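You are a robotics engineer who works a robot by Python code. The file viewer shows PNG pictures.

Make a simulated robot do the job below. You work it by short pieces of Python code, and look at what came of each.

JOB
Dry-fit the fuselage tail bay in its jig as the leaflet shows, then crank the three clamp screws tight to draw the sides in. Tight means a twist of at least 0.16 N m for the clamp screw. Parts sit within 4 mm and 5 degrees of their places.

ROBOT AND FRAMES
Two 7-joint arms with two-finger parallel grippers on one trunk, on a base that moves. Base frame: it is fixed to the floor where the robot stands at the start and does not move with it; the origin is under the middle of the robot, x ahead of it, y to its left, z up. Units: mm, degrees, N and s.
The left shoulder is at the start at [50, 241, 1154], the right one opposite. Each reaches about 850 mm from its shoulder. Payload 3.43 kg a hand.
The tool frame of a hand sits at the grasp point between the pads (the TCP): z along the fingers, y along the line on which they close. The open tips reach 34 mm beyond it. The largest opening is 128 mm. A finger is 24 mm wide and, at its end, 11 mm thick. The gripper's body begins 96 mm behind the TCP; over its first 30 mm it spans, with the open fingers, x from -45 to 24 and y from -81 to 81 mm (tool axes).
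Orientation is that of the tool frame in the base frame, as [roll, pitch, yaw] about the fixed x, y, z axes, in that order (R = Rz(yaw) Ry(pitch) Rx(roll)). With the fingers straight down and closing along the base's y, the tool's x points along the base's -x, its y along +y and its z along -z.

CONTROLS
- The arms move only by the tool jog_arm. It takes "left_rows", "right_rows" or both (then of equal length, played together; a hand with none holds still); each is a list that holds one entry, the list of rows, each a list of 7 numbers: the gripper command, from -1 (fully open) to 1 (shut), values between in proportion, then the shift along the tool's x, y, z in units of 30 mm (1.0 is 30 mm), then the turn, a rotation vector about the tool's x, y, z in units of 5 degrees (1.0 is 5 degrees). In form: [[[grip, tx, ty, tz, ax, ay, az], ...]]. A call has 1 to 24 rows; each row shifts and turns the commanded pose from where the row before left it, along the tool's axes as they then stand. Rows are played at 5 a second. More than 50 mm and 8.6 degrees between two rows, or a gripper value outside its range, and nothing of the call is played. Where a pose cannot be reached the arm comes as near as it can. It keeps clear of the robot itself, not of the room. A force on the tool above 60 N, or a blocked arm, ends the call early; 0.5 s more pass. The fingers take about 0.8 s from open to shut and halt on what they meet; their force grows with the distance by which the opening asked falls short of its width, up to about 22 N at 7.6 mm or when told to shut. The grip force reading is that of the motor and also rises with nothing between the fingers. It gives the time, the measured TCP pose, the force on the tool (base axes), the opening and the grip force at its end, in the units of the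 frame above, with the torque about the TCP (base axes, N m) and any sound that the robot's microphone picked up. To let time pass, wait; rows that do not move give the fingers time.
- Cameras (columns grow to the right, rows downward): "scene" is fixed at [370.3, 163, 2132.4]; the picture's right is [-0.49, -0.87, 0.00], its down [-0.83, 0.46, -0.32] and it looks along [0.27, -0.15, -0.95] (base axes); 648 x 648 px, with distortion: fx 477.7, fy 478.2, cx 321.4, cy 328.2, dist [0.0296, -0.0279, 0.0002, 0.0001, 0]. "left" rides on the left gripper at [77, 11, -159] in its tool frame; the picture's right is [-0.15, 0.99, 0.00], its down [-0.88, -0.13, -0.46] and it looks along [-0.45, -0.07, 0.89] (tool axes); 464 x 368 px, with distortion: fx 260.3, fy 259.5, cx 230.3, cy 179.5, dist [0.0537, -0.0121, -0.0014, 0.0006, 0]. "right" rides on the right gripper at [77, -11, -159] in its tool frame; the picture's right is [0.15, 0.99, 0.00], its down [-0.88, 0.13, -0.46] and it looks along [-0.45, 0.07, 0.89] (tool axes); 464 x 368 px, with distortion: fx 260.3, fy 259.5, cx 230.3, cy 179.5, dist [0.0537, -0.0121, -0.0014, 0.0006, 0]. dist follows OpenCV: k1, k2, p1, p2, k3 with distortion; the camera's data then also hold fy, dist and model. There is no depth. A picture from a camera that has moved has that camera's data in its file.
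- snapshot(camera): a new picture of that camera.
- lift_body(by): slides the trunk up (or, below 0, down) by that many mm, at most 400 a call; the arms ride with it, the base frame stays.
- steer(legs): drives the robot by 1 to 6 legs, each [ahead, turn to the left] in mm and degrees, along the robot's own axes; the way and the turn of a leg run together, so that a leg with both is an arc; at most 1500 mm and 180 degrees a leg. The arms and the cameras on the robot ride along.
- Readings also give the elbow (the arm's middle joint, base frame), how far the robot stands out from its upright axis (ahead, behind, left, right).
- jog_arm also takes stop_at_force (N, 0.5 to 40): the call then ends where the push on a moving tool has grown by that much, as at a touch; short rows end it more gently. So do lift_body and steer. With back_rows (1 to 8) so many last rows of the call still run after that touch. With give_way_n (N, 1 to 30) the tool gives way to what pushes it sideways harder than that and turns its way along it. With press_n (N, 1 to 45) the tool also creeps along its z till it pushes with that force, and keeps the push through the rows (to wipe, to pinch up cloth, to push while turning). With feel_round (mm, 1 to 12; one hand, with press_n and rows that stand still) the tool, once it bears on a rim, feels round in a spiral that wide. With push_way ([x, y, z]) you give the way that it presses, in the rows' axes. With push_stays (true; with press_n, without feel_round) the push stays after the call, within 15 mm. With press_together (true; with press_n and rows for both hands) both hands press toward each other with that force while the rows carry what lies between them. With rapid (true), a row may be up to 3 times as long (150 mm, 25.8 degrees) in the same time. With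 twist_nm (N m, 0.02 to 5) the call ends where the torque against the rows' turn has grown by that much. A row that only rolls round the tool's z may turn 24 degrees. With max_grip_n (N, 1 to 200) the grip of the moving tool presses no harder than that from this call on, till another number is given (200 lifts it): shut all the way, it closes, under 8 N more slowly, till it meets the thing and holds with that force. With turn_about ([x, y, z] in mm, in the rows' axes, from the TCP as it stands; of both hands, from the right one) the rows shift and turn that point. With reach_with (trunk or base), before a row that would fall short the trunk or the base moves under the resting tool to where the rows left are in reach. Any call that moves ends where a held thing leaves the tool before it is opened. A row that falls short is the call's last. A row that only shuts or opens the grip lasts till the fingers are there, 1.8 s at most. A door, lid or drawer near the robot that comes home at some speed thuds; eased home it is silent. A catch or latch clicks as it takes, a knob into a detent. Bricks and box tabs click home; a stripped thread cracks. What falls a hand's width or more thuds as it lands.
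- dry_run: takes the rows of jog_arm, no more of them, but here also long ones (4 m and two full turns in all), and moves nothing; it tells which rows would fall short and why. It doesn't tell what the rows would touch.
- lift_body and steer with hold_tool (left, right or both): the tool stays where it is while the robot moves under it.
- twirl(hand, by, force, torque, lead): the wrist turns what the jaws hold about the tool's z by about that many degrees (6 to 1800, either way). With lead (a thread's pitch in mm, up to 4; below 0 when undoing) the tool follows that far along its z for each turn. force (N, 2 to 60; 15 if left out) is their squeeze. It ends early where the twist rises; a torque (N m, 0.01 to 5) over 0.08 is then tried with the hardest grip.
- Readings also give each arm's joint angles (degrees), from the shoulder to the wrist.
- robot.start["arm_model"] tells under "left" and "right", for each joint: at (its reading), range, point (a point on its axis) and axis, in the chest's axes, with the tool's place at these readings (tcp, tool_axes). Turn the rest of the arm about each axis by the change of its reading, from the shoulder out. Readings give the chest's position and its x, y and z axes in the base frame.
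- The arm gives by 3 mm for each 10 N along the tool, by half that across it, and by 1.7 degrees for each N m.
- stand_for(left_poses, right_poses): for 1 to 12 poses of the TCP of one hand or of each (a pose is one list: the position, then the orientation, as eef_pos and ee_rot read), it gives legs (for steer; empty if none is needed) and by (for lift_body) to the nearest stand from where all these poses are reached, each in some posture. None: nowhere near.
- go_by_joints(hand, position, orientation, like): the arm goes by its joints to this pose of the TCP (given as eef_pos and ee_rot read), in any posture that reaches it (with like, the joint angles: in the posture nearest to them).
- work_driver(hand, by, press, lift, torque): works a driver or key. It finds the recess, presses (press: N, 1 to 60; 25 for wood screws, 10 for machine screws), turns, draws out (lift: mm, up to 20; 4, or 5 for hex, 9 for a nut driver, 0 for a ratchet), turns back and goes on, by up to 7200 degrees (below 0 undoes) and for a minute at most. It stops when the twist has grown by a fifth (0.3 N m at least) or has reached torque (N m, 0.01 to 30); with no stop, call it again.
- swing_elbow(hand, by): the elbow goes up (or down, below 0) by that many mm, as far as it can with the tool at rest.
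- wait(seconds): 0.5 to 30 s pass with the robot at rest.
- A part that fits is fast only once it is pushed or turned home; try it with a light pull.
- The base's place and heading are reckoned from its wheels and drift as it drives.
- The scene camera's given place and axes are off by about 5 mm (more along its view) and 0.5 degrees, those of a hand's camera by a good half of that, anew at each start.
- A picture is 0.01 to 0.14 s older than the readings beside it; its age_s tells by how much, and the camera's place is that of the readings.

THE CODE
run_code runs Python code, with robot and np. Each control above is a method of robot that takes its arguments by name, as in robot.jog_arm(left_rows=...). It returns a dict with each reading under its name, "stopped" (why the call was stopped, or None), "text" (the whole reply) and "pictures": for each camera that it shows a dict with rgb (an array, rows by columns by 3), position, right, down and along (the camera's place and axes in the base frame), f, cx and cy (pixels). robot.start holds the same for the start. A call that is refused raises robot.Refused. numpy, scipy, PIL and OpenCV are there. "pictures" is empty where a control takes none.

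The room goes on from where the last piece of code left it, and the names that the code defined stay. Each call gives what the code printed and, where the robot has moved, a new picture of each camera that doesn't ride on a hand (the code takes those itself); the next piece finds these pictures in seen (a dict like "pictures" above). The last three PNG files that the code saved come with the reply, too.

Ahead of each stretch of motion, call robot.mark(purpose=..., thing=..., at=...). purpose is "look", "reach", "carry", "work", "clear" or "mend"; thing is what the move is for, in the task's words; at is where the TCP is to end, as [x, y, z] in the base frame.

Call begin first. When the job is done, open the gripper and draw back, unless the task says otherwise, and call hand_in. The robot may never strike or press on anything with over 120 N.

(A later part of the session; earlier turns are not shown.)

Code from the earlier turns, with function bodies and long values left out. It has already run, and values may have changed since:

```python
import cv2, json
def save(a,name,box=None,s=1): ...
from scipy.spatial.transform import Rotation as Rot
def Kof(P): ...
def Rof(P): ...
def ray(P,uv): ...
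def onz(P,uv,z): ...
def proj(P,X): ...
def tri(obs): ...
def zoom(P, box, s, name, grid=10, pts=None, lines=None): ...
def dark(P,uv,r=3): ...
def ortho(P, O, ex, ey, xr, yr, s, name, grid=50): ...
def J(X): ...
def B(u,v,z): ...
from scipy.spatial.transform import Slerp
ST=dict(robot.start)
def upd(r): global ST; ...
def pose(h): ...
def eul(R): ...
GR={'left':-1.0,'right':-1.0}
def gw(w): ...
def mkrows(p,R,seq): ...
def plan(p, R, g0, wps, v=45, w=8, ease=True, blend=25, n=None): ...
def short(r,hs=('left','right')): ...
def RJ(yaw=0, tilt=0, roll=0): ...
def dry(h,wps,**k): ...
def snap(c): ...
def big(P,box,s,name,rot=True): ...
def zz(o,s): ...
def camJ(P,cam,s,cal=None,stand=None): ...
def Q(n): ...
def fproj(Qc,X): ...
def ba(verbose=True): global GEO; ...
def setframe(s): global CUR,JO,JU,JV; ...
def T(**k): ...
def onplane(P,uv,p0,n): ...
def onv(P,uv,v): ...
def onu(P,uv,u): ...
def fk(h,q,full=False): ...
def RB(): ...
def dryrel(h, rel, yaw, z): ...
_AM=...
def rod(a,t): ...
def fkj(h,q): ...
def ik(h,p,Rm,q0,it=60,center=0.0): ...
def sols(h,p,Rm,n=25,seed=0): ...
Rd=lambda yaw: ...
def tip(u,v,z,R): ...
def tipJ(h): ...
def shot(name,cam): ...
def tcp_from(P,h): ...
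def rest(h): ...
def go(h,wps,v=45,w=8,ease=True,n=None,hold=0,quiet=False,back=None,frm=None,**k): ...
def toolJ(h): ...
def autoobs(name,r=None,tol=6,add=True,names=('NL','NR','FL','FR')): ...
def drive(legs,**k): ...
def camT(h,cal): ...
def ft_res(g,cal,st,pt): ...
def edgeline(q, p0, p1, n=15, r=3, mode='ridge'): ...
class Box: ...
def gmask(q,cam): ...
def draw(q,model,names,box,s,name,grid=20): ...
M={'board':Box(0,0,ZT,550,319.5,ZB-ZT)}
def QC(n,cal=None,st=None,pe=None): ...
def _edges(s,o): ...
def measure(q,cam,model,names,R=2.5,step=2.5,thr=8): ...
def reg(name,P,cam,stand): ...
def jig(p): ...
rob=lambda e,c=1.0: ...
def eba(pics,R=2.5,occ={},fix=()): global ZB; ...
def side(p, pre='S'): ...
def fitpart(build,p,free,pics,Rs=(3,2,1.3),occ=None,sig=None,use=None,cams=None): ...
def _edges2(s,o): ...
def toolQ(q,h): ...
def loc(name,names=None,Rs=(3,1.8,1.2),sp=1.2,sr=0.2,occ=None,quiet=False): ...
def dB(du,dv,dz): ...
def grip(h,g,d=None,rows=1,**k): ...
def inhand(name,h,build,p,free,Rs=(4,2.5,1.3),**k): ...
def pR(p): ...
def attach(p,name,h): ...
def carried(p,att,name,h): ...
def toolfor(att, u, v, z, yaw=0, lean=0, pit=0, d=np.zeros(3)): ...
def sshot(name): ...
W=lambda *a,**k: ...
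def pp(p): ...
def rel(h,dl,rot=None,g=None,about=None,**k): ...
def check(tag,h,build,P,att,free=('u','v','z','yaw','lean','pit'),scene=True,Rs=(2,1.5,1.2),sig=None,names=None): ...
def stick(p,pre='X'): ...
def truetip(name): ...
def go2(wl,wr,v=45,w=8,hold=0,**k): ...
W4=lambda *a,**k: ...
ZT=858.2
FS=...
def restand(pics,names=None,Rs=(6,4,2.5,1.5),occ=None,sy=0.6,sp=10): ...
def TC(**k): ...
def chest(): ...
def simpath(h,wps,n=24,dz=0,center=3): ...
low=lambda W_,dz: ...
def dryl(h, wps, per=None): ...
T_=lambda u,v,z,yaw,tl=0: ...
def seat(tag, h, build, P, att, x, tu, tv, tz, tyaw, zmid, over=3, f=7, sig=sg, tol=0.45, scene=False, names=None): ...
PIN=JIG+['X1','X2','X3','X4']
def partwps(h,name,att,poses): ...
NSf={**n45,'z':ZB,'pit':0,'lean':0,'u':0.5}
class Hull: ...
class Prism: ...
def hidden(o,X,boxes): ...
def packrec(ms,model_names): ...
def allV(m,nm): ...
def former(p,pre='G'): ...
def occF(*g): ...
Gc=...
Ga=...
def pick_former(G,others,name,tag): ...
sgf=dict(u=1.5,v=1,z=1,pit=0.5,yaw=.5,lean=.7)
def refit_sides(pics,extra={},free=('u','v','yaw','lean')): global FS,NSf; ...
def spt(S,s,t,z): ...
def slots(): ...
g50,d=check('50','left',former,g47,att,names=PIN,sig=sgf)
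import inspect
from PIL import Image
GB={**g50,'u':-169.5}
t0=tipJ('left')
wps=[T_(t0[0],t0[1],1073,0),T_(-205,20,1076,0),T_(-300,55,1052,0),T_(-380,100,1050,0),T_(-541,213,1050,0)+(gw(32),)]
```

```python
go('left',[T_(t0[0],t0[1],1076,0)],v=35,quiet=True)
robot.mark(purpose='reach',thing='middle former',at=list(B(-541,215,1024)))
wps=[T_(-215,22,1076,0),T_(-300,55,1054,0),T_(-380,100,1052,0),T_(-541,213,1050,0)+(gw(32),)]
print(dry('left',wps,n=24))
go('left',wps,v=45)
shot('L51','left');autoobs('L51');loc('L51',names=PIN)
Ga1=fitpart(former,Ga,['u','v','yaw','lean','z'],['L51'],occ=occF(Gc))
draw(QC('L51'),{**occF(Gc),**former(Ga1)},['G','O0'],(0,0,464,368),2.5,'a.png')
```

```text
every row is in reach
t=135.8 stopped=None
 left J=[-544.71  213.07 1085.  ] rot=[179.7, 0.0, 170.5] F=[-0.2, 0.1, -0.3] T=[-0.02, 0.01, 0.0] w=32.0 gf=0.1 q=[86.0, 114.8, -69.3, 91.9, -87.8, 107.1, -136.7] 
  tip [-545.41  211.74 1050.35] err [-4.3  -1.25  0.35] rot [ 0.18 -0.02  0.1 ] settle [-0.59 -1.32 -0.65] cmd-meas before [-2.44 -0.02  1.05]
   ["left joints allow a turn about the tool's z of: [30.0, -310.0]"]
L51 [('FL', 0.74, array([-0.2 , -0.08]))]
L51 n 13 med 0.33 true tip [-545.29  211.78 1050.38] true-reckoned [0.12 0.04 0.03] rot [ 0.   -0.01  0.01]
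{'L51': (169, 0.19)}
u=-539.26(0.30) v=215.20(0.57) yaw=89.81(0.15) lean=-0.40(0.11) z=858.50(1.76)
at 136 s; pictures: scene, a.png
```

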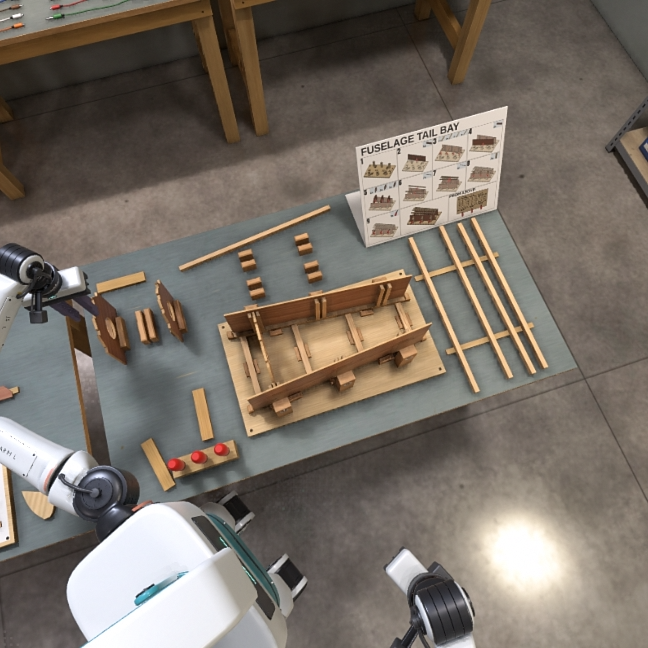

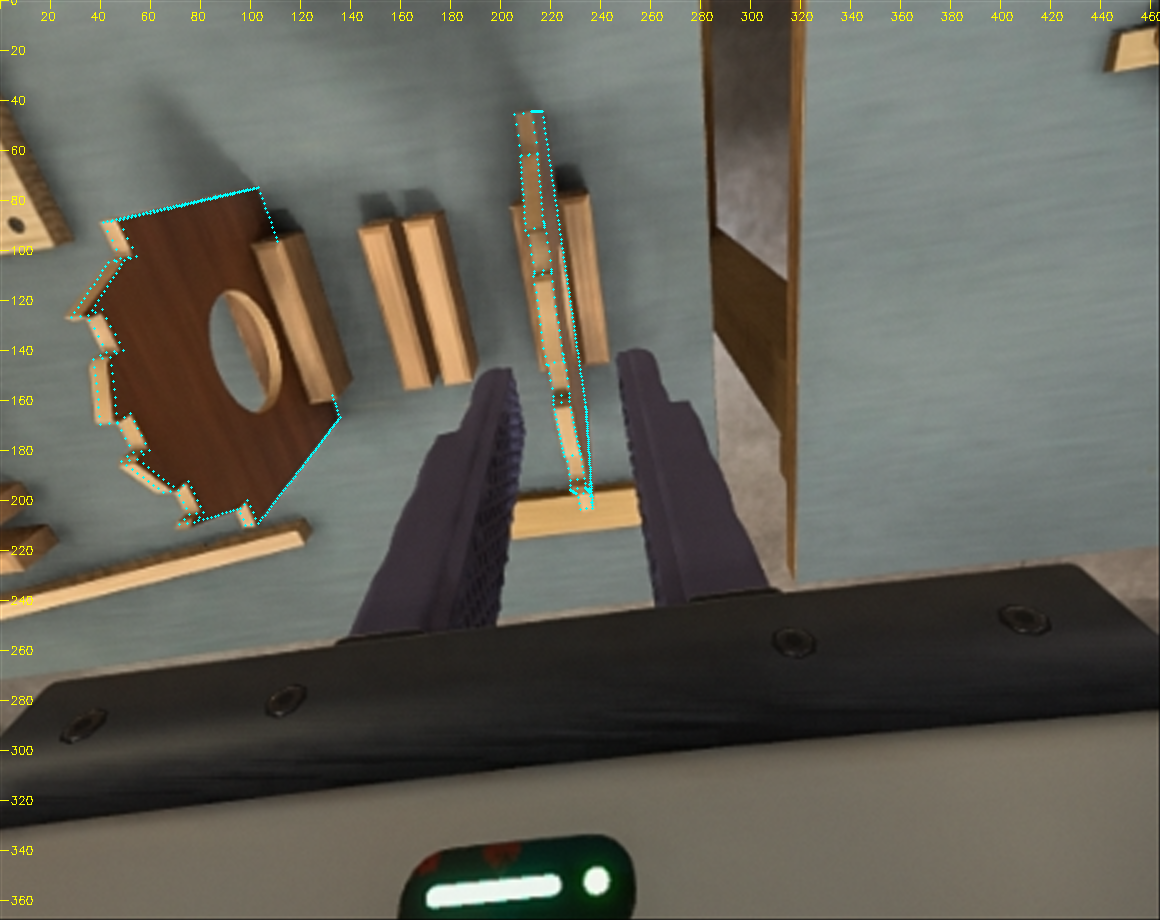

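```python
Ga1['z']=858.2
Ga2,att=pick_former(Ga1,[Gc],'L51','52')
d=np.zeros(3)
p,R=pose('left')
wps=[W(-540,215,906,90),W(-530,120,912,90),W(-460,30,918,90),W(-340,8,925,90),W(-290,8,1000,90),W(-250,8,1074,90),W(-130,9,1076,90),W(-30,9.5,1060,90),W(-0.35,9.5,1036,90)]
print(dry('left',wps,n=24))
print(dryl('left',wps,per=1))
```

```text
t=137.9 stopped=None
 left J=[-539.77  215.64 1025.1 ] rot=[179.8, 0.0, 170.4] F=[-0.4, -0.6, 1.0] T=[0.03, 0.04, -0.01] w=6.0 gf=21.7 q=[81.9, 116.4, -78.9, 94.0, -86.2, 93.6, -136.4] tip [-539.89  215.64  991.1 ]
L52 []
no edges
{'L52': (113, 0.18)}
u=-538.05(0.26) v=215.05(0.30) yaw=89.73(0.18) lean=-0.41(0.11) z=858.29(0.66)
(array([ -0.73,  -1.72, 166.92]), array([[-1.  , -0.01,  0.  ],
       [-0.01,  1.  ,  0.01],
       [-0.  ,  0.01, -1.  ]]))
every row is in reach
every row is in reach
at 138 s; pictures: scene
```

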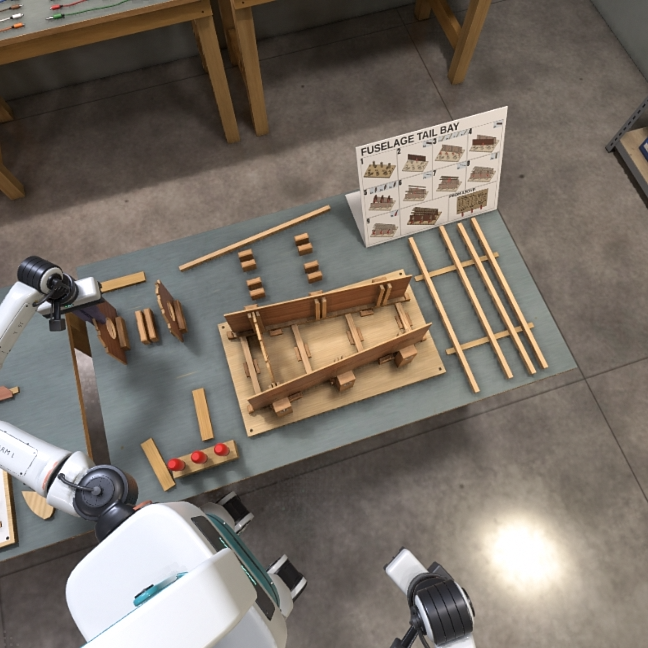

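```python
robot.mark(purpose='carry',thing='middle former',at=list(W(-0.35,9.5,891.4,89.7)[0]))
rel('left',[(0,0,48)],v=28,quiet=True)
wps=[W(-530,120,912,90),W(-460,30,918,90),W(-345,8,925,90),W(-295,8,1000,90),W(-260,8,1076,90),W(-130,9,1078,90),W(-30,9.5,1062,89.7),W(-0.35,9.5,1036,89.7)]
print(dry('left',wps,n=24))
go('left',wps,v=42)
g53,d=check('53','left',former,Ga2,att,sig=sgf,names=PIN)
draw(QC('L53'),{**M,**former(g53)},['G','Ng10','Ng11','Fg10','Fg11','Np','Fp','Gb'],(0,0,464,368),2.5,'a.png')
```

```text
every row is in reach
t=143.8 stopped=None
 left J=[   0.4    13.27 1207.1 ] rot=[179.9, 0.1, 170.7] F=[0.7, 0.3, -1.2] T=[0.0, -0.02, -0.01] w=6.0 gf=22.1 q=[117.2, 13.5, -113.0, 28.1, -63.6, 106.1, -101.4] 
  tip [   0.01   14.48 1172.53] err [0.89 5.51 3.61] rot [-0.34 -0.04  0.35] settle [-0.33  1.19 -0.57] cmd-meas before [-0.38  0.51  1.08]
   ["left joints allow a turn about the tool's z of: [70.0, -280.0]"]
L53 n 654 med 0.20 true tip [  -0.56   14.01 1172.94] true-reckoned [-0.57 -0.47  0.41] rot [-0.05  0.05  0.1 ]
carried u=0.82 v=14.73 z=1040.02 yaw=90.15 lean=-0.28 pit=-0.05
{'L53': (124, 0.19), 'S53': (55, 0.29)}
u=0.34(0.24) v=14.29(0.70) z=1040.40(0.91) yaw=90.09(0.16) lean=-0.10(0.09) pit=0.06(0.29)
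at 144 s; pictures: scene, a.png
```

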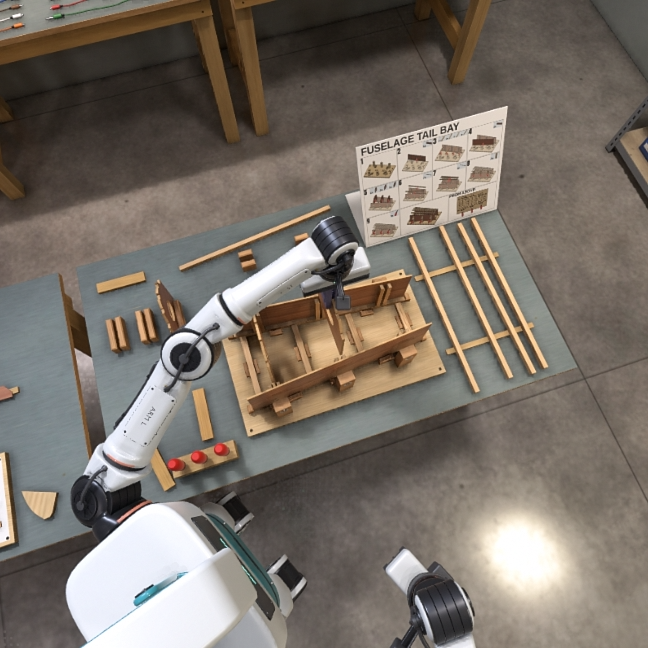

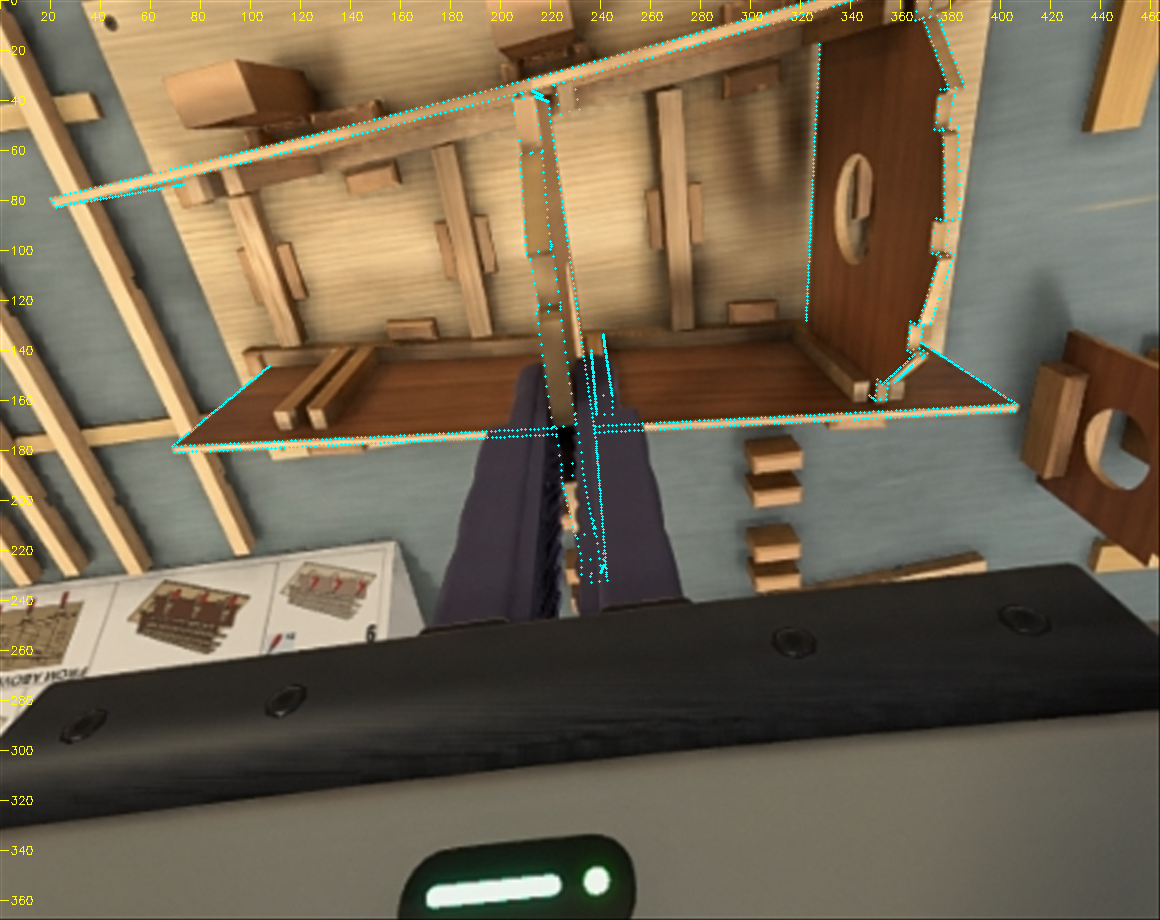

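```python
att=attach(g53,'L53','left')
wps=partwps('left','L53',att,[(-0.35,9.6,1035,89.7),(-0.35,9.6,1029.5,89.7)])
go('left',wps,v=4,ease=False,stop_at_force=5)
g54,d=check('54','left',former,g53,att,sig=sgf,names=PIN)
FS2,NS2=FS,NSf
print(slots())
```

```text
t=145.1 stopped=None
 left J=[  -1.49    7.67 1195.5 ] rot=[179.9, 0.0, 170.2] F=[-0.5, -0.2, -0.2] T=[-0.01, -0.02, -0.01] w=6.0 gf=21.8 q=[117.4, 16.4, -112.5, 35.4, -63.5, 103.6, -97.9] 
  tip [  -1.64    7.4  1160.39] err [-1.27 -2.15 -1.25] rot [-0.09  0.19 -0.15] settle [-0.1  -0.23 -1.11] cmd-meas before [-0.89 -5.51 -3.61]
   ["left joints allow a turn about the tool's z of: [70.0, -270.0]"]
L54 n 657 med 0.20 true tip [  -1.91    7.76 1160.26] true-reckoned [-0.27  0.36 -0.13] rot [0.   0.01 0.13]
carried u=-0.89 v=7.90 z=1027.71 yaw=89.58 lean=-0.15 pit=0.12
{'L54': (128, 0.21), 'S54': (49, 0.46)}
u=-1.12(0.25) v=7.72(0.62) z=1028.04(0.91) yaw=89.67(0.16) lean=-0.10(0.09) pit=0.18(0.26)
[[-170.32    9.58  200.92   89.71]
 [  -0.35    9.5   171.54   89.67]
 [ 169.62    9.42  142.15   89.6 ]]
at 145 s; pictures: scene
```

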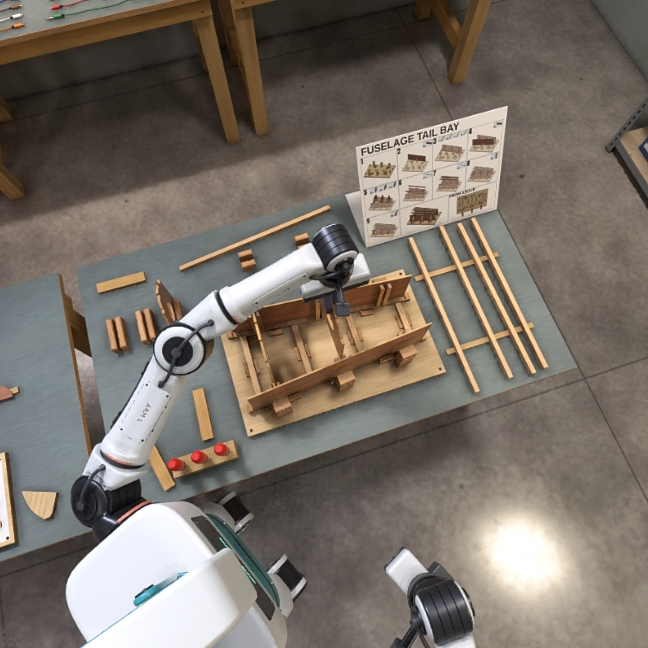

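```python
wps=partwps('left','L54',att,[(-0.35,9.7,1027.5,89.7),(-0.35,9.7,1000,89.7)])
go('left',wps,v=3.5,ease=False,stop_at_force=5)
g55,d=check('55','left',former,g54,att,sig=sgf,names=PIN)
```

```text
t=147.2 stopped=None
 left J=[   0.86    8.78 1166.9 ] rot=[179.5, 0.2, 170.2] F=[-0.6, -0.8, -0.3] T=[0.0, 0.0, 0.03] w=6.0 gf=22.3 q=[115.6, 18.3, -112.7, 39.7, -64.1, 100.5, -96.0] 
  tip [  -0.45    7.9  1131.92] err [ 0.49 -1.05 -0.76] rot [ 0.33 -0.11 -0.21] settle [-0.97 -0.93 -0.98] cmd-meas before [1.27 2.15 1.25]
   ["left joints allow a turn about the tool's z of: [70.0, -270.0]"]
L55 n 651 med 0.22 true tip [  -0.05    8.82 1132.41] true-reckoned [0.4  0.92 0.49] rot [ 0.08 -0.11  0.19]
carried u=0.09 v=9.51 z=999.87 yaw=89.56 lean=0.22 pit=-0.12
{'L55': (127, 0.2), 'S55': (44, 0.42)}
u=-0.10(0.25) v=9.24(0.71) z=1000.18(0.91) yaw=89.61(0.16) lean=0.28(0.09) pit=-0.02(0.29)
at 147 s; pictures: scene
```

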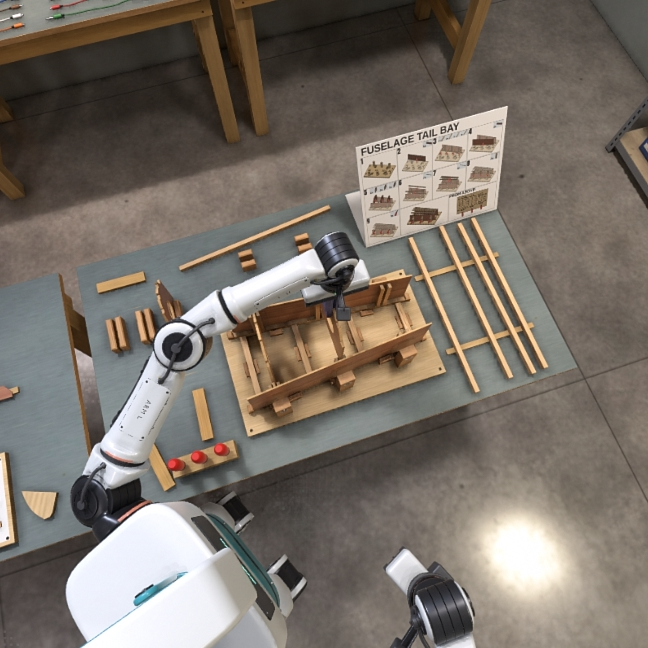

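```python
wps=partwps('left','L55',att,[(-0.35,9.6,887,89.7)])
go('left',wps,v=5,ease=False,stop_at_force=8)
g56,d=check('56','left',former,g55,att,sig=sgf,names=PIN)
draw(QC('L56'),{**M,**former(g56)},['G','Ng10','Ng11','Fg10','Fg11','Np','Fp','Gb'],(0,0,464,368),2.5,'a.png')
```

```text
t=152.9 stopped=stopped in row 23 (left hand): the force on the tool changed by as much as was asked; the commanded pose now lies on the row's line, as far along as the tool got
 left J=[  -0.19   10.73 1059.3 ] rot=[179.5, 0.1, 170.5] F=[-1.4, -0.6, 1.6] T=[-0.09, -0.01, -0.01] w=6.0 gf=22.0 q=[108.6, 24.4, -115.8, 53.5, -65.9, 86.9, -90.1] 
  tip [  -0.53    9.6  1024.62] err [0.99 1.36 5.56] rot [0.2  0.   0.16] settle [-0.02 -1.09 -0.68] cmd-meas before [-0.49  1.05  0.76]
   ["left joints allow a turn about the tool's z of: [80.0, -270.0]", "stopped in row 23 (left hand): the force on the tool changed by as much as was asked; the commanded pose now lies on the row's line, as far along as the tool got"]
L56 n 731 med 0.31 true tip [  -0.61    9.65 1023.63] true-reckoned [-0.08  0.04 -0.99] rot [ 0.02 -0.03  0.18]
carried u=-0.60 v=9.85 z=891.08 yaw=89.84 lean=0.28 pit=0.09
{'L56': (106, 0.31), 'S56': (31, 0.3)}
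u=-0.31(0.30) v=9.76(0.72) z=891.18(0.84) yaw=89.84(0.16) lean=0.16(0.12) pit=0.16(0.28)
at 153 s; pictures: scene, a.png
```

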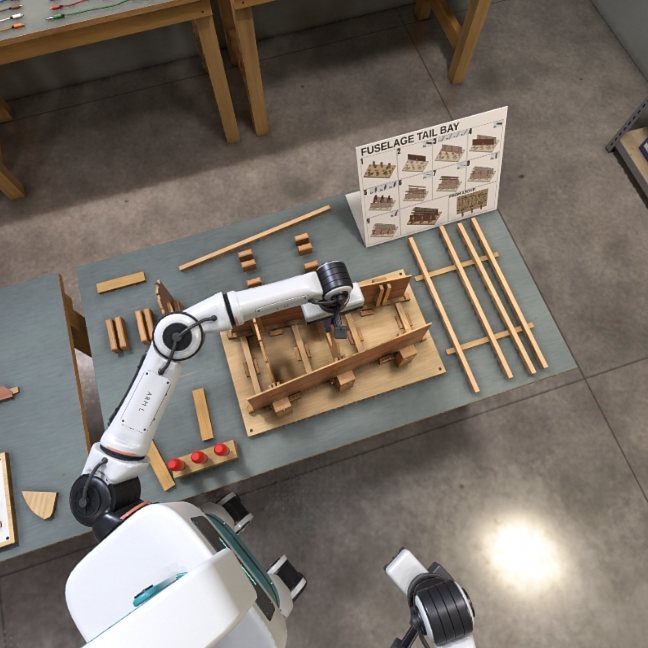

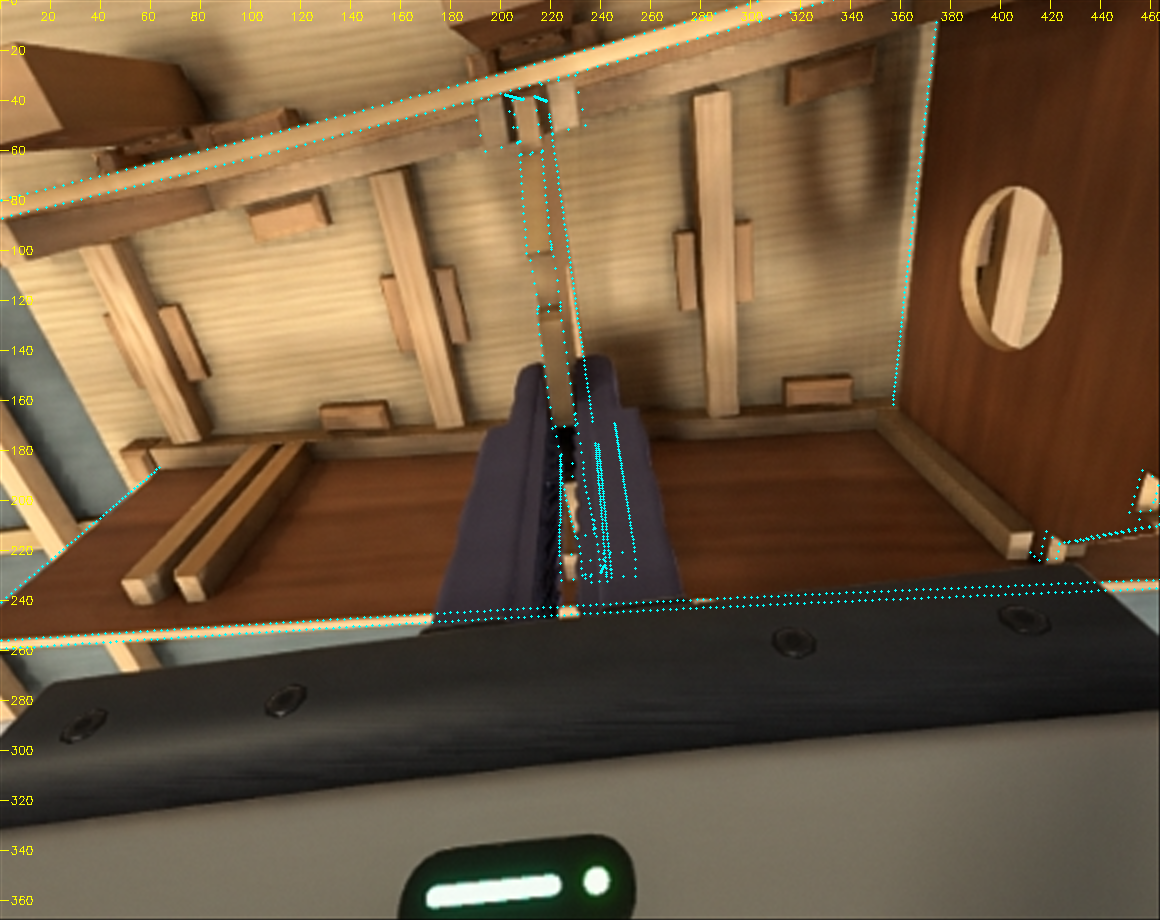

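```python
GA=dict(g56);M.update(former(GA,'Ga'))
robot.mark(purpose='clear',thing='middle former',at=list(B(0,9,1111)))
grip('left',gw(24))
t0=tipJ('left')
go('left',[T_(t0[0],t0[1],1078,0)],v=35,quiet=True)
robot.mark(purpose='reach',thing='smallest former',at=list(B(-381,215,1024)))
wps=[T_(-215,22,1078,0),T_(-300,65,1054,0),T_(-360,150,1052,0),T_(-380,213,1050,0)+(gw(32),)]
tx=dry('left',wps,n=24);print(tx)
if tx.startswith('every'):
    go('left',wps,v=45)
    shot('L57','left');autoobs('L57');loc('L57',names=PIN)
    Gc1=fitpart(former,Gc,['u','v','yaw','lean','z'],['L57'],occ=occF())
    draw(QC('L57'),{**occF(),**former(Gc1)},['G','Gb'],(0,0,464,368),2.5,'a.png')
```

```text
t=153.7 stopped=None
 left J=[  -0.63    9.74 1058.  ] rot=[179.7, 0.1, 170.4] F=[0.5, 0.1, -0.1] T=[-0.01, -0.02, 0.0] w=24.0 gf=0.0 q=[108.7, 24.8, -115.8, 54.2, -66.0, 86.6, -89.8] tip [  -0.8    9.8 1024. ]
every row is in reach
t=157.6 stopped=None
 left J=[-380.22  212.24 1081.9 ] rot=[-179.7, -0.1, 170.2] F=[-1.0, 0.1, -0.6] T=[-0.02, 0.06, -0.02] w=32.0 gf=0.0 q=[129.5, 91.6, -110.7, 88.0, -91.5, 108.5, -118.4] 
  tip [-380.36  212.75 1046.53] err [-0.52 -0.15 -3.47] rot [-0.23  0.21 -0.18] settle [-0.29  0.61 -1.37] cmd-meas before [-2.    2.77  0.35]
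   ["left joints allow a turn about the tool's z of: [50.0, -290.0]"]
L57 [('FL', 0.92, array([0.23, 0.29]))]
L57 n 154 med 0.27 true tip [-380.4   212.41 1046.6 ] true-reckoned [-0.04 -0.34  0.08] rot [ 0.05  0.02 -0.06]
{'L57': (130, 0.19)}
u=-379.37(0.26) v=214.76(0.62) yaw=89.64(0.16) lean=-0.38(0.11) z=861.50(1.99)
at 158 s; pictures: scene, a.png
```

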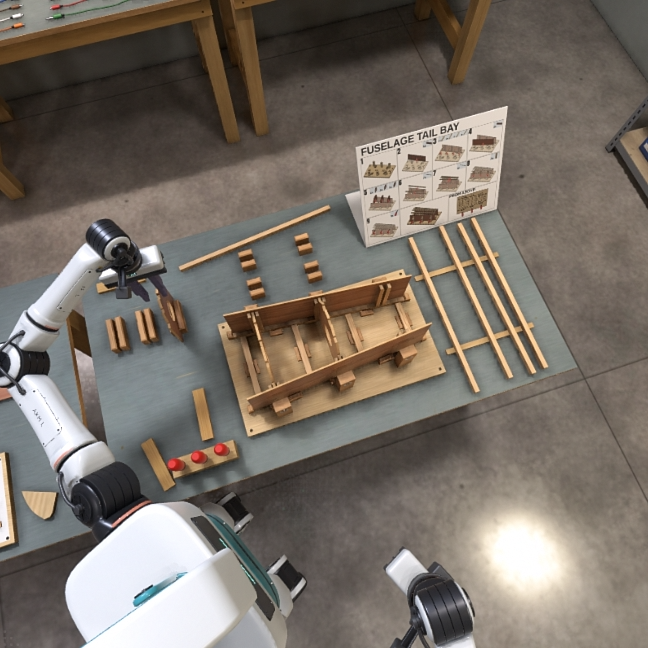

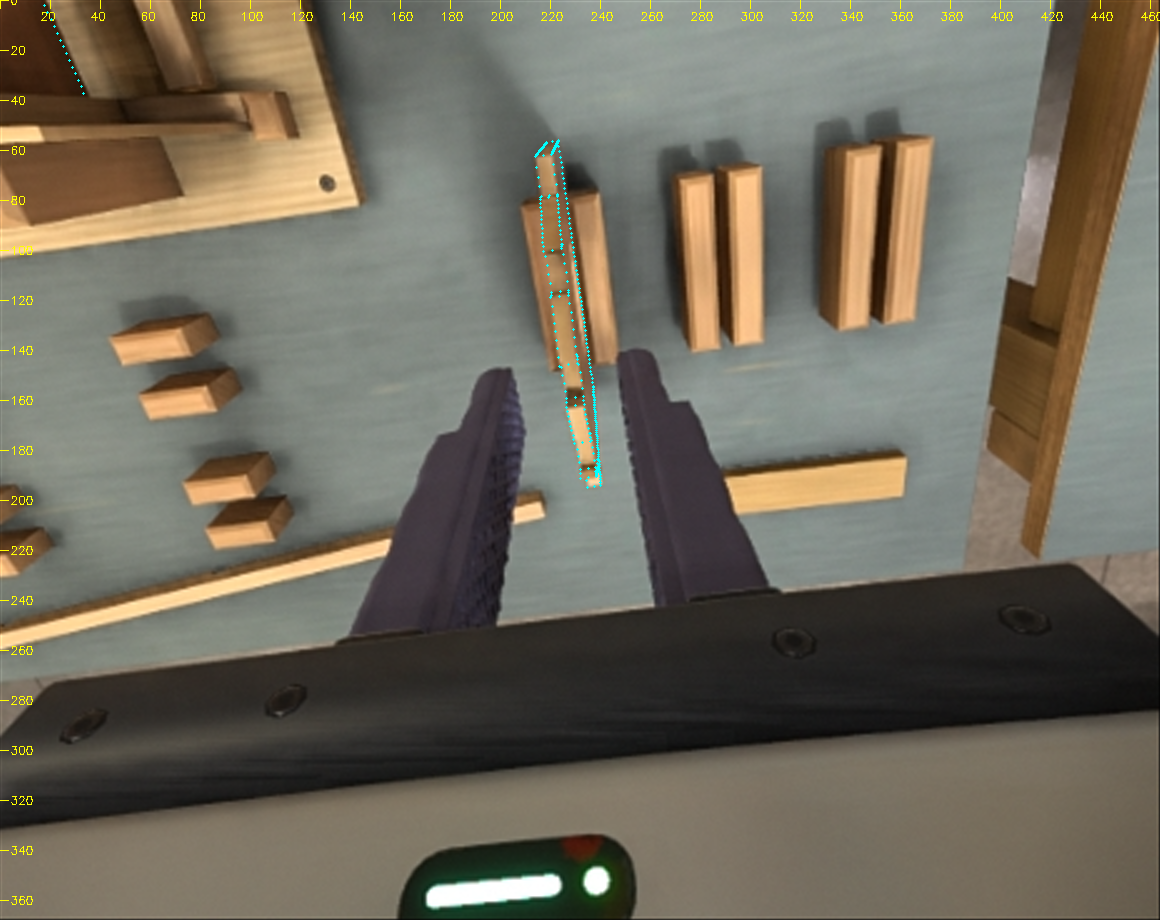

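```python
Gc1['z']=858.2
Gc2,att=pick_former(Gc1,[],'L57','58')
print(_AM['left'][5], ST['chest position'])
```

```text
t=159.7 stopped=None
 left J=[-379.73  217.09 1026.6 ] rot=[-179.8, -0.1, 170.2] F=[-0.2, 0.8, 0.0] T=[0.08, 0.0, 0.0] w=5.7 gf=22.2 q=[123.5, 93.6, -113.9, 89.2, -92.0, 99.4, -118.9] tip [-379.61  217.03  992.6 ]
L58 [('FL', 0.91, array([0.35, 0.91]))]
L58 n 125 med 0.33 true tip [-380.21  217.32  991.4 ] true-reckoned [ 0.04 -0.68 -0.33] rot [-0.02  0.03 -0.11]
{'L58': (88, 0.18)}
u=-378.48(0.24) v=215.45(0.33) yaw=89.34(0.22) lean=-0.53(0.11) z=858.11(0.66)
(array([  1.45,  -1.31, 167.29]), array([[-1.  , -0.01,  0.  ],
       [-0.01,  1.  ,  0.01],
       [-0.  ,  0.01, -1.  ]]))
[[ -66.  170.]
 [ -23.  147.]
 [-147.  147.]
 [   2.  144.]
 [-164.  164.]
 [-115.  115.]
 [-172.  172.]] [292.3, 483.5, 1222.1]
at 160 s; pictures: scene
```

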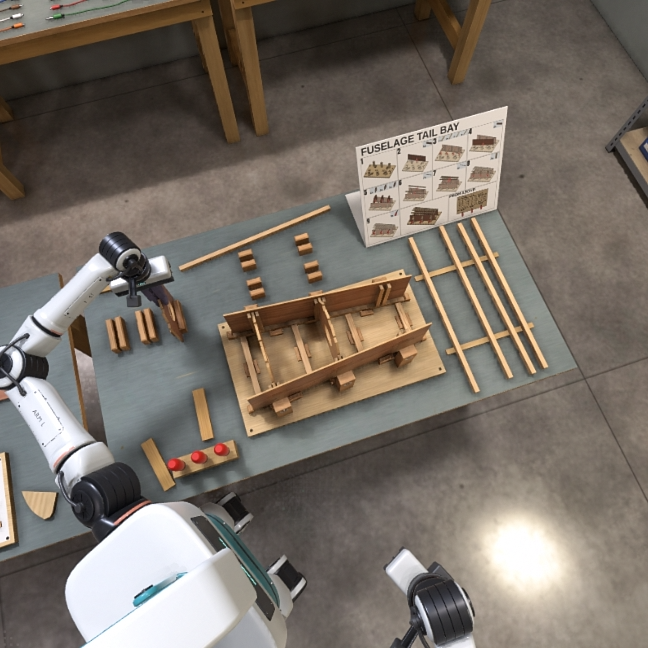

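```python
ims=[]
for n in ['S0','S28','L46','L57','L53']:
    q=QC(n)
    im=ortho(q,[0,0,868],[1,0,0],[0,1,0],(-620,200),(320,460),1.6,None,grid=50)
    cv2.putText(im,n,(600,200),0,0.6,(255,255,255),1);ims.append(im)
Image.fromarray(np.vstack(ims)).save('a.png')
```

```text
at 160 s; pictures: a.png
```

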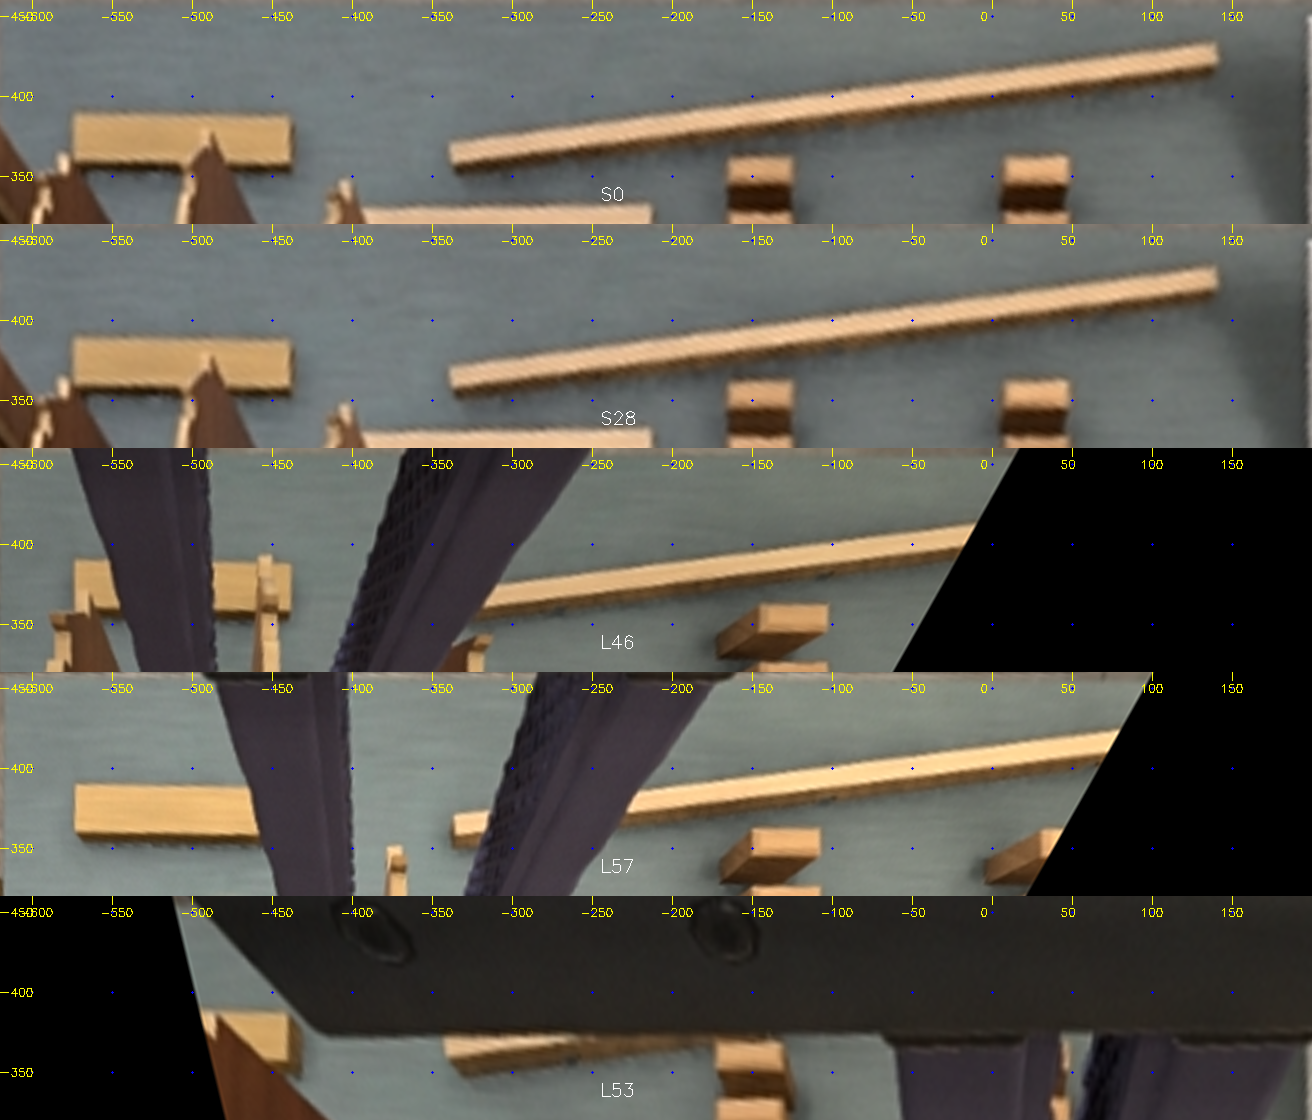

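```python
shot('L58b','left')
SF=dict(u=-100,v=391,z=ZT,L=483,w=12,h=12,yaw=7.7)
SF=fitpart(stick,SF,['u','v','L','w','h','yaw'],['S0','S28','L46','L57','L53'],occ={},Rs=(3,2,1.3,1.0))
PF=dict(u=-505,v=374,z=ZT,L=135,w=30,h=8,yaw=0)
PF=fitpart(stick,PF,['u','v','L','w','h','yaw'],['S0','S28','L57','L51','L53'],occ={},Rs=(3,2,1.3,1.0))
a=draw(QC('L57'),{**stick(SF,'A'),**stick(PF,'B')},['A','B'],(0,170,400,270),3.2,None)
b=zoom(QC('L57'),(0,200,180,270),7.11,'tmp.jpg')
c=zoom(QC('L53'),(0,20,130,240),4,'b.png')
Image.fromarray(np.vstack([a[:,:1279],b[:,:1279]])).save('a.png')
```

```text
{'S0': (174, 0.12), 'S28': (175, 0.12), 'L46': (104, 0.12), 'L57': (115, 0.26), 'L53': (16, 0.13)}
u=-98.24(2.37) v=391.59(0.55) L=482.09(4.49) w=12.43(0.24) h=16.21(0.81) yaw=7.35(0.06)
{'S0': (55, 0.12), 'S28': (55, 0.12), 'L57': (83, 0.14), 'L51': (44, 0.12), 'L53': (15, 0.24)}
u=-505.93(0.54) v=372.83(0.37) L=133.83(0.93) w=29.45(0.33) h=11.33(0.62) yaw=-0.94(0.25)
at 160 s; pictures: b.png, a.png
```

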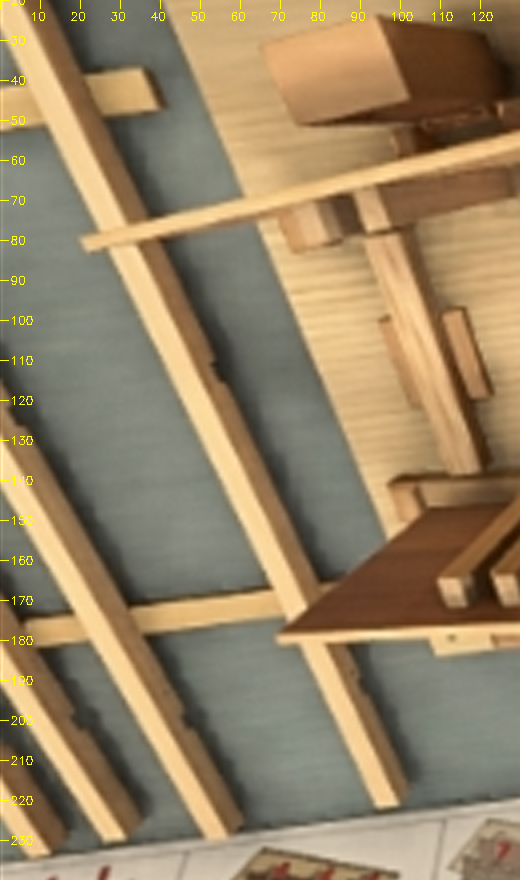

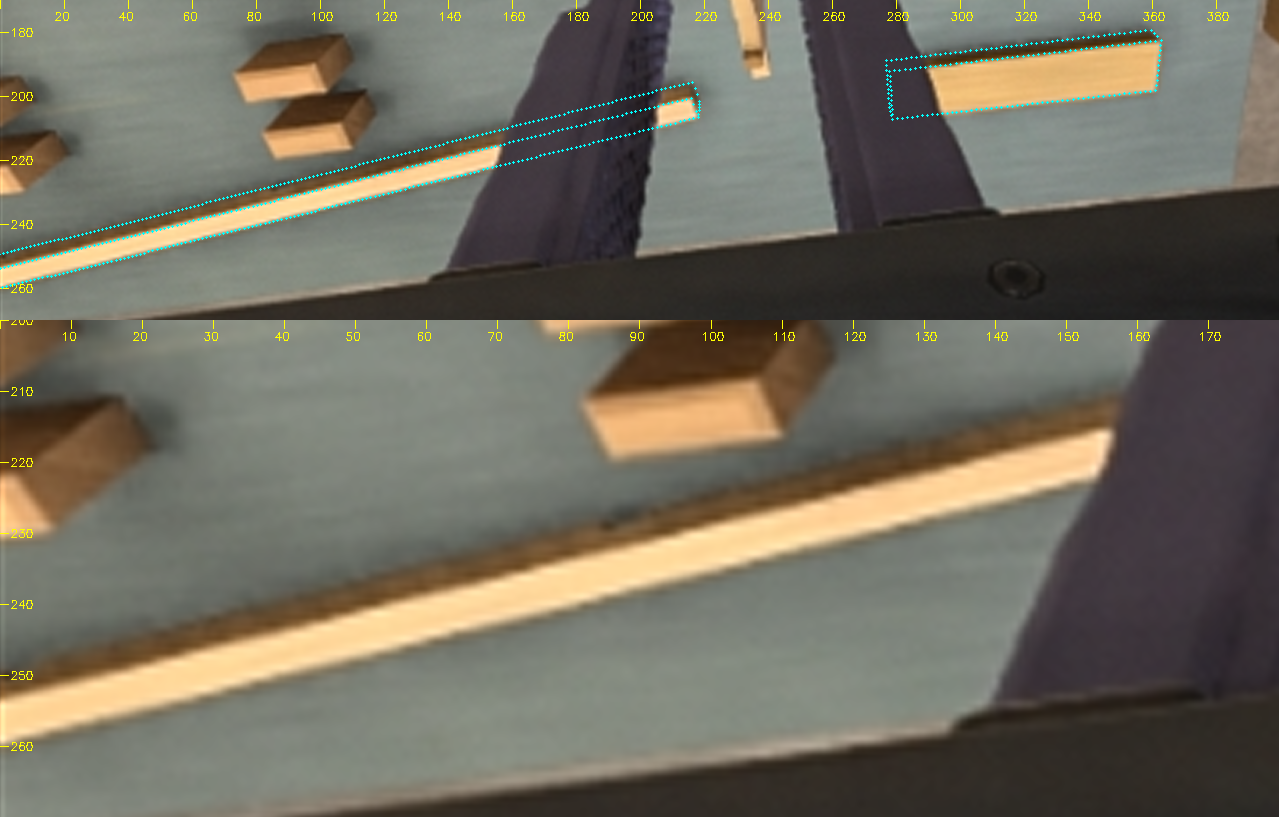

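```python
def vmap(w,st):
    # w: (pos,R) in base frame meant for virtual stand st=(u,v,heading,dz) -> same pose relative to the robot as it stands now
    ub,vb,hb=RB();dR=Rot.from_euler('z',hb-st[2],degrees=True)
    return (B(ub,vb,0)+dR.apply(np.array(w[0])-B(st[0],st[1],0))-[0,0,st[3]],dR*w[1])
def vdry(h,wps,per=1):
    p,R=pose(h);seq=[]
    for w in wps:
        for k in range(1,per+1):
            a=k/per;seq.append((p+(w[0]-p)*a,Slerp([0,1],Rot.concatenate([R,w[1]]))(a),GR[h]))
        p,R=w[0],w[1]
    p,R=pose(h)
    return robot.dry_run(**{h+'_rows':[mkrows(p,R,seq)]})['text']
d=np.zeros(3)
pre=[W(-379,215,906,90),W(-375,100,912,90),W(-340,8,925,90),W(-300,8,1000,90),W(-280,8,1076,90)]
for st in [(-300,-457,0,0),(-250,-457,0,0),(-200,-457,0,0)]:
    a=[W(169.6,9.4,1076,90),W(169.6,9.4,891,90),T_(169.6,9.4,1078,0),T_(60,150,1075,30),T_(-60,260,1000,70),T_(-185,372,930,97),T_(-185,380,864,97),T_(-185,372,930,97),T_(-130,250,1050,90),T_(-85,97,1060,85),T_(-85,97,1027,85)]
    print(st,vdry('left',pre+[vmap(w,st) for w in a]))
```

```text
(-300, -457, 0, 0) every row is in reach
(-250, -457, 0, 0) every row is in reach
(-200, -457, 0, 0) every row is in reach
at 160 s; pictures: scene
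```

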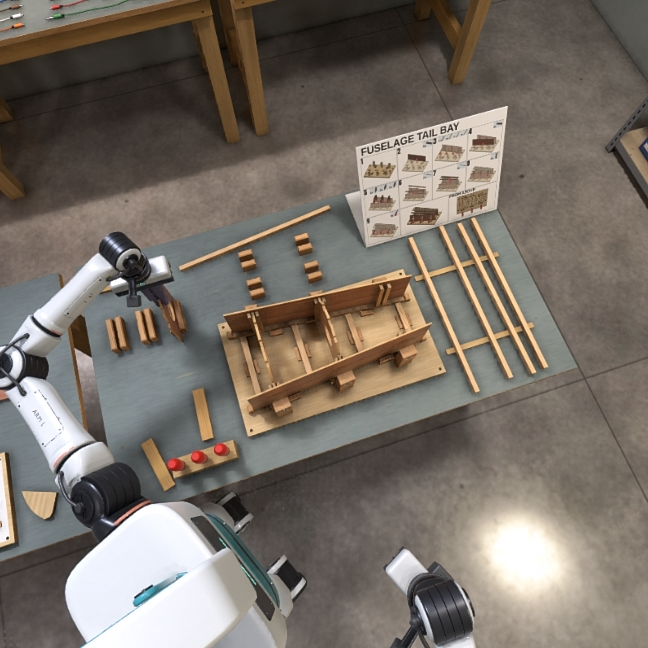

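```python
for st in [(-280,-457,0,0),(-280,-466,0,0),(-240,-466,0,0),(-280,-466,0,-60)]:
    a=[W(169.6,9.4,1076,90),T_(169.6,9.4,1078,0),T_(60,150,1075,30),T_(-60,260,1000,70),T_(-143,378,930,97),T_(-143,386,864,97),T_(-143,378,930,97),T_(-100,250,1050,90),T_(-45,93,1060,85)]
    for tl in (-25,-45):
        b=[T_(-150,180,1060,140,tl/3),T_(-300,280,1000,200,tl*2/3),T_(-450,365,920,269,tl),T_(-456,372,863,269,tl),T_(-450,365,920,269,tl)]
        print(st,tl,vdry('left',pre+[vmap(w,st) for w in a+b]))
```

```text
(-280, -457, 0, 0) -25 every row is in reach
(-280, -457, 0, 0) -45 every row is in reach
(-280, -466, 0, 0) -25 left hand would fall short: row 11, 18 (row 11: the arm is stretched; short by 31.0 mm and 0.0 degrees; another posture of the arm reaches the last pose; with reach_with the robot looks for a place from which the rows are in reach)
(-280, -466, 0, 0) -45 left hand would fall short: row 11, 18 (row 11: the arm is stretched; short by 31.0 mm and 0.0 degrees; another posture of the arm reaches the last pose; with reach_with the robot looks for a place from which the rows are in reach)
(-240, -466, 0, 0) -25 left hand would fall short: row 11, 18, 19 (row 11: joint 3 at its end (1 is at the shoulder); short by 12.0 mm and 0.0 degrees; another posture of the arm reaches the last pose; with reach_with the robot looks for a place from which the rows are in reach)
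(-240, -466, 0, 0) -45 left hand would fall short: row 11, 16, 18 (row 11: joint 3 at its end (1 is at the shoulder); short by 12.0 mm and 0.0 degrees; another posture of the arm reaches the last pose; with reach_with the robot looks for a place from which the rows are in reach)
(-280, -466, 0, -60) -25 every row is in reach
(-280, -466, 0, -60) -45 every row is in reach
at 160 s; pictures: scene
```

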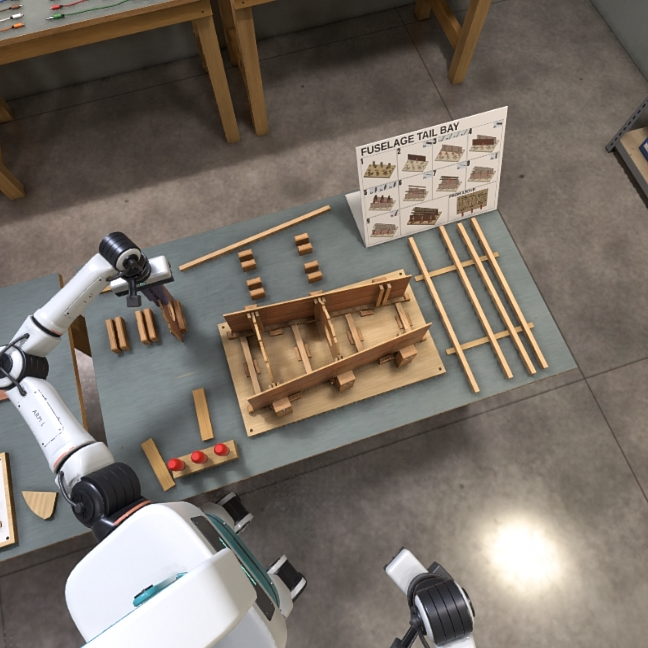

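```python
print({k:v for k,v in ST.items() if 'stands' in k or 'trunk' in k})
st=(-275,-458,0,0)
wf=vmap(W(165,9.4,1084,90),st);print(J(wf[0]))
for mid in ([W(-375,215,906,90),W(-345,170,912,95),W(-300,150,1000,105)],[W(-379,215,906,90),W(-350,120,912,95),W(-310,110,990,105),W(-280,125,1060,112)]):
    print(dry('left',mid+[wf],n=24))
```

```text
{'trunk travel left (down, up)': [-393.0, 8.0], 'stands out': [417.0, 280.0, 642.0, 543.0]}
[-245.36  142.13 1251.29]
every row is in reach
every row is in reach
at 160 s; pictures: scene
```

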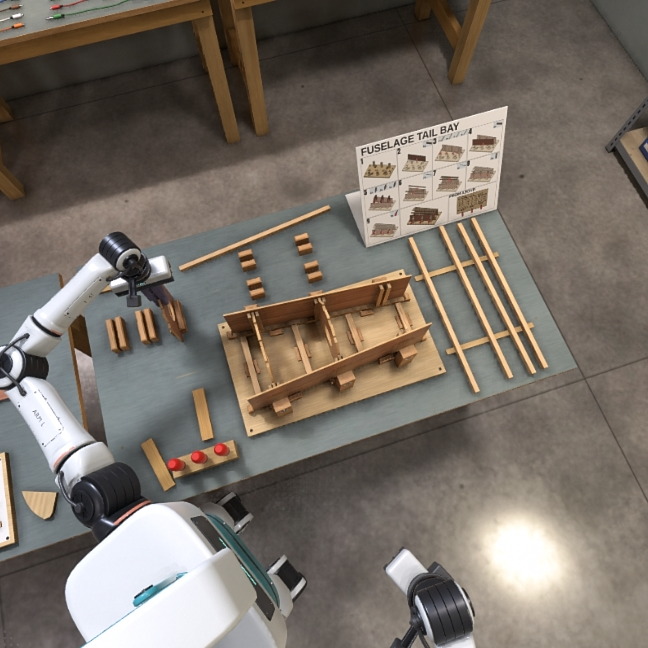

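```python
robot.mark(purpose='carry',thing='smallest former',at=list(W(169.6,9.4,891.4,89.6)[0]))
rel('left',[(0,0,48)],v=28,quiet=True)
wps=[W(-345,170,920,95),W(-305,150,1010,105),wf]
tx=dry('left',wps,n=24);print(tx)
if tx.startswith('every'):
    go('left',wps,v=42)
    print(tipJ('left'))
```

```text
every row is in reach
t=161.7 stopped=stopped in row 2 (left hand): the held thing left the tool; the commanded pose is now the measured one
 left J=[-374.77  210.03 1077.  ] rot=[-179.6, -0.2, 171.4] F=[-0.7, -0.2, 0.6] T=[-0.03, 0.01, 0.0] w=0.1 gf=17.0 q=[123.9, 91.2, -106.5, 88.8, -90.8, 107.2, -116.0] 
  tip [-373.08  210.3  1041.7 ] err [-127.95   68.34 -175.6 ] rot [ -0.75   0.07 -24.09] settle [ 1.46  0.44 -1.3 ] cmd-meas before [-0.83  2.18 -1.04]
   ["left joints allow a turn about the tool's z of: [50.0, -280.0]", 'stopped in row 2 (left hand): the held thing left the tool; the commanded pose is now the measured one']
[-374.53  209.91 1043.  ]
at 162 s; pictures: scene
```

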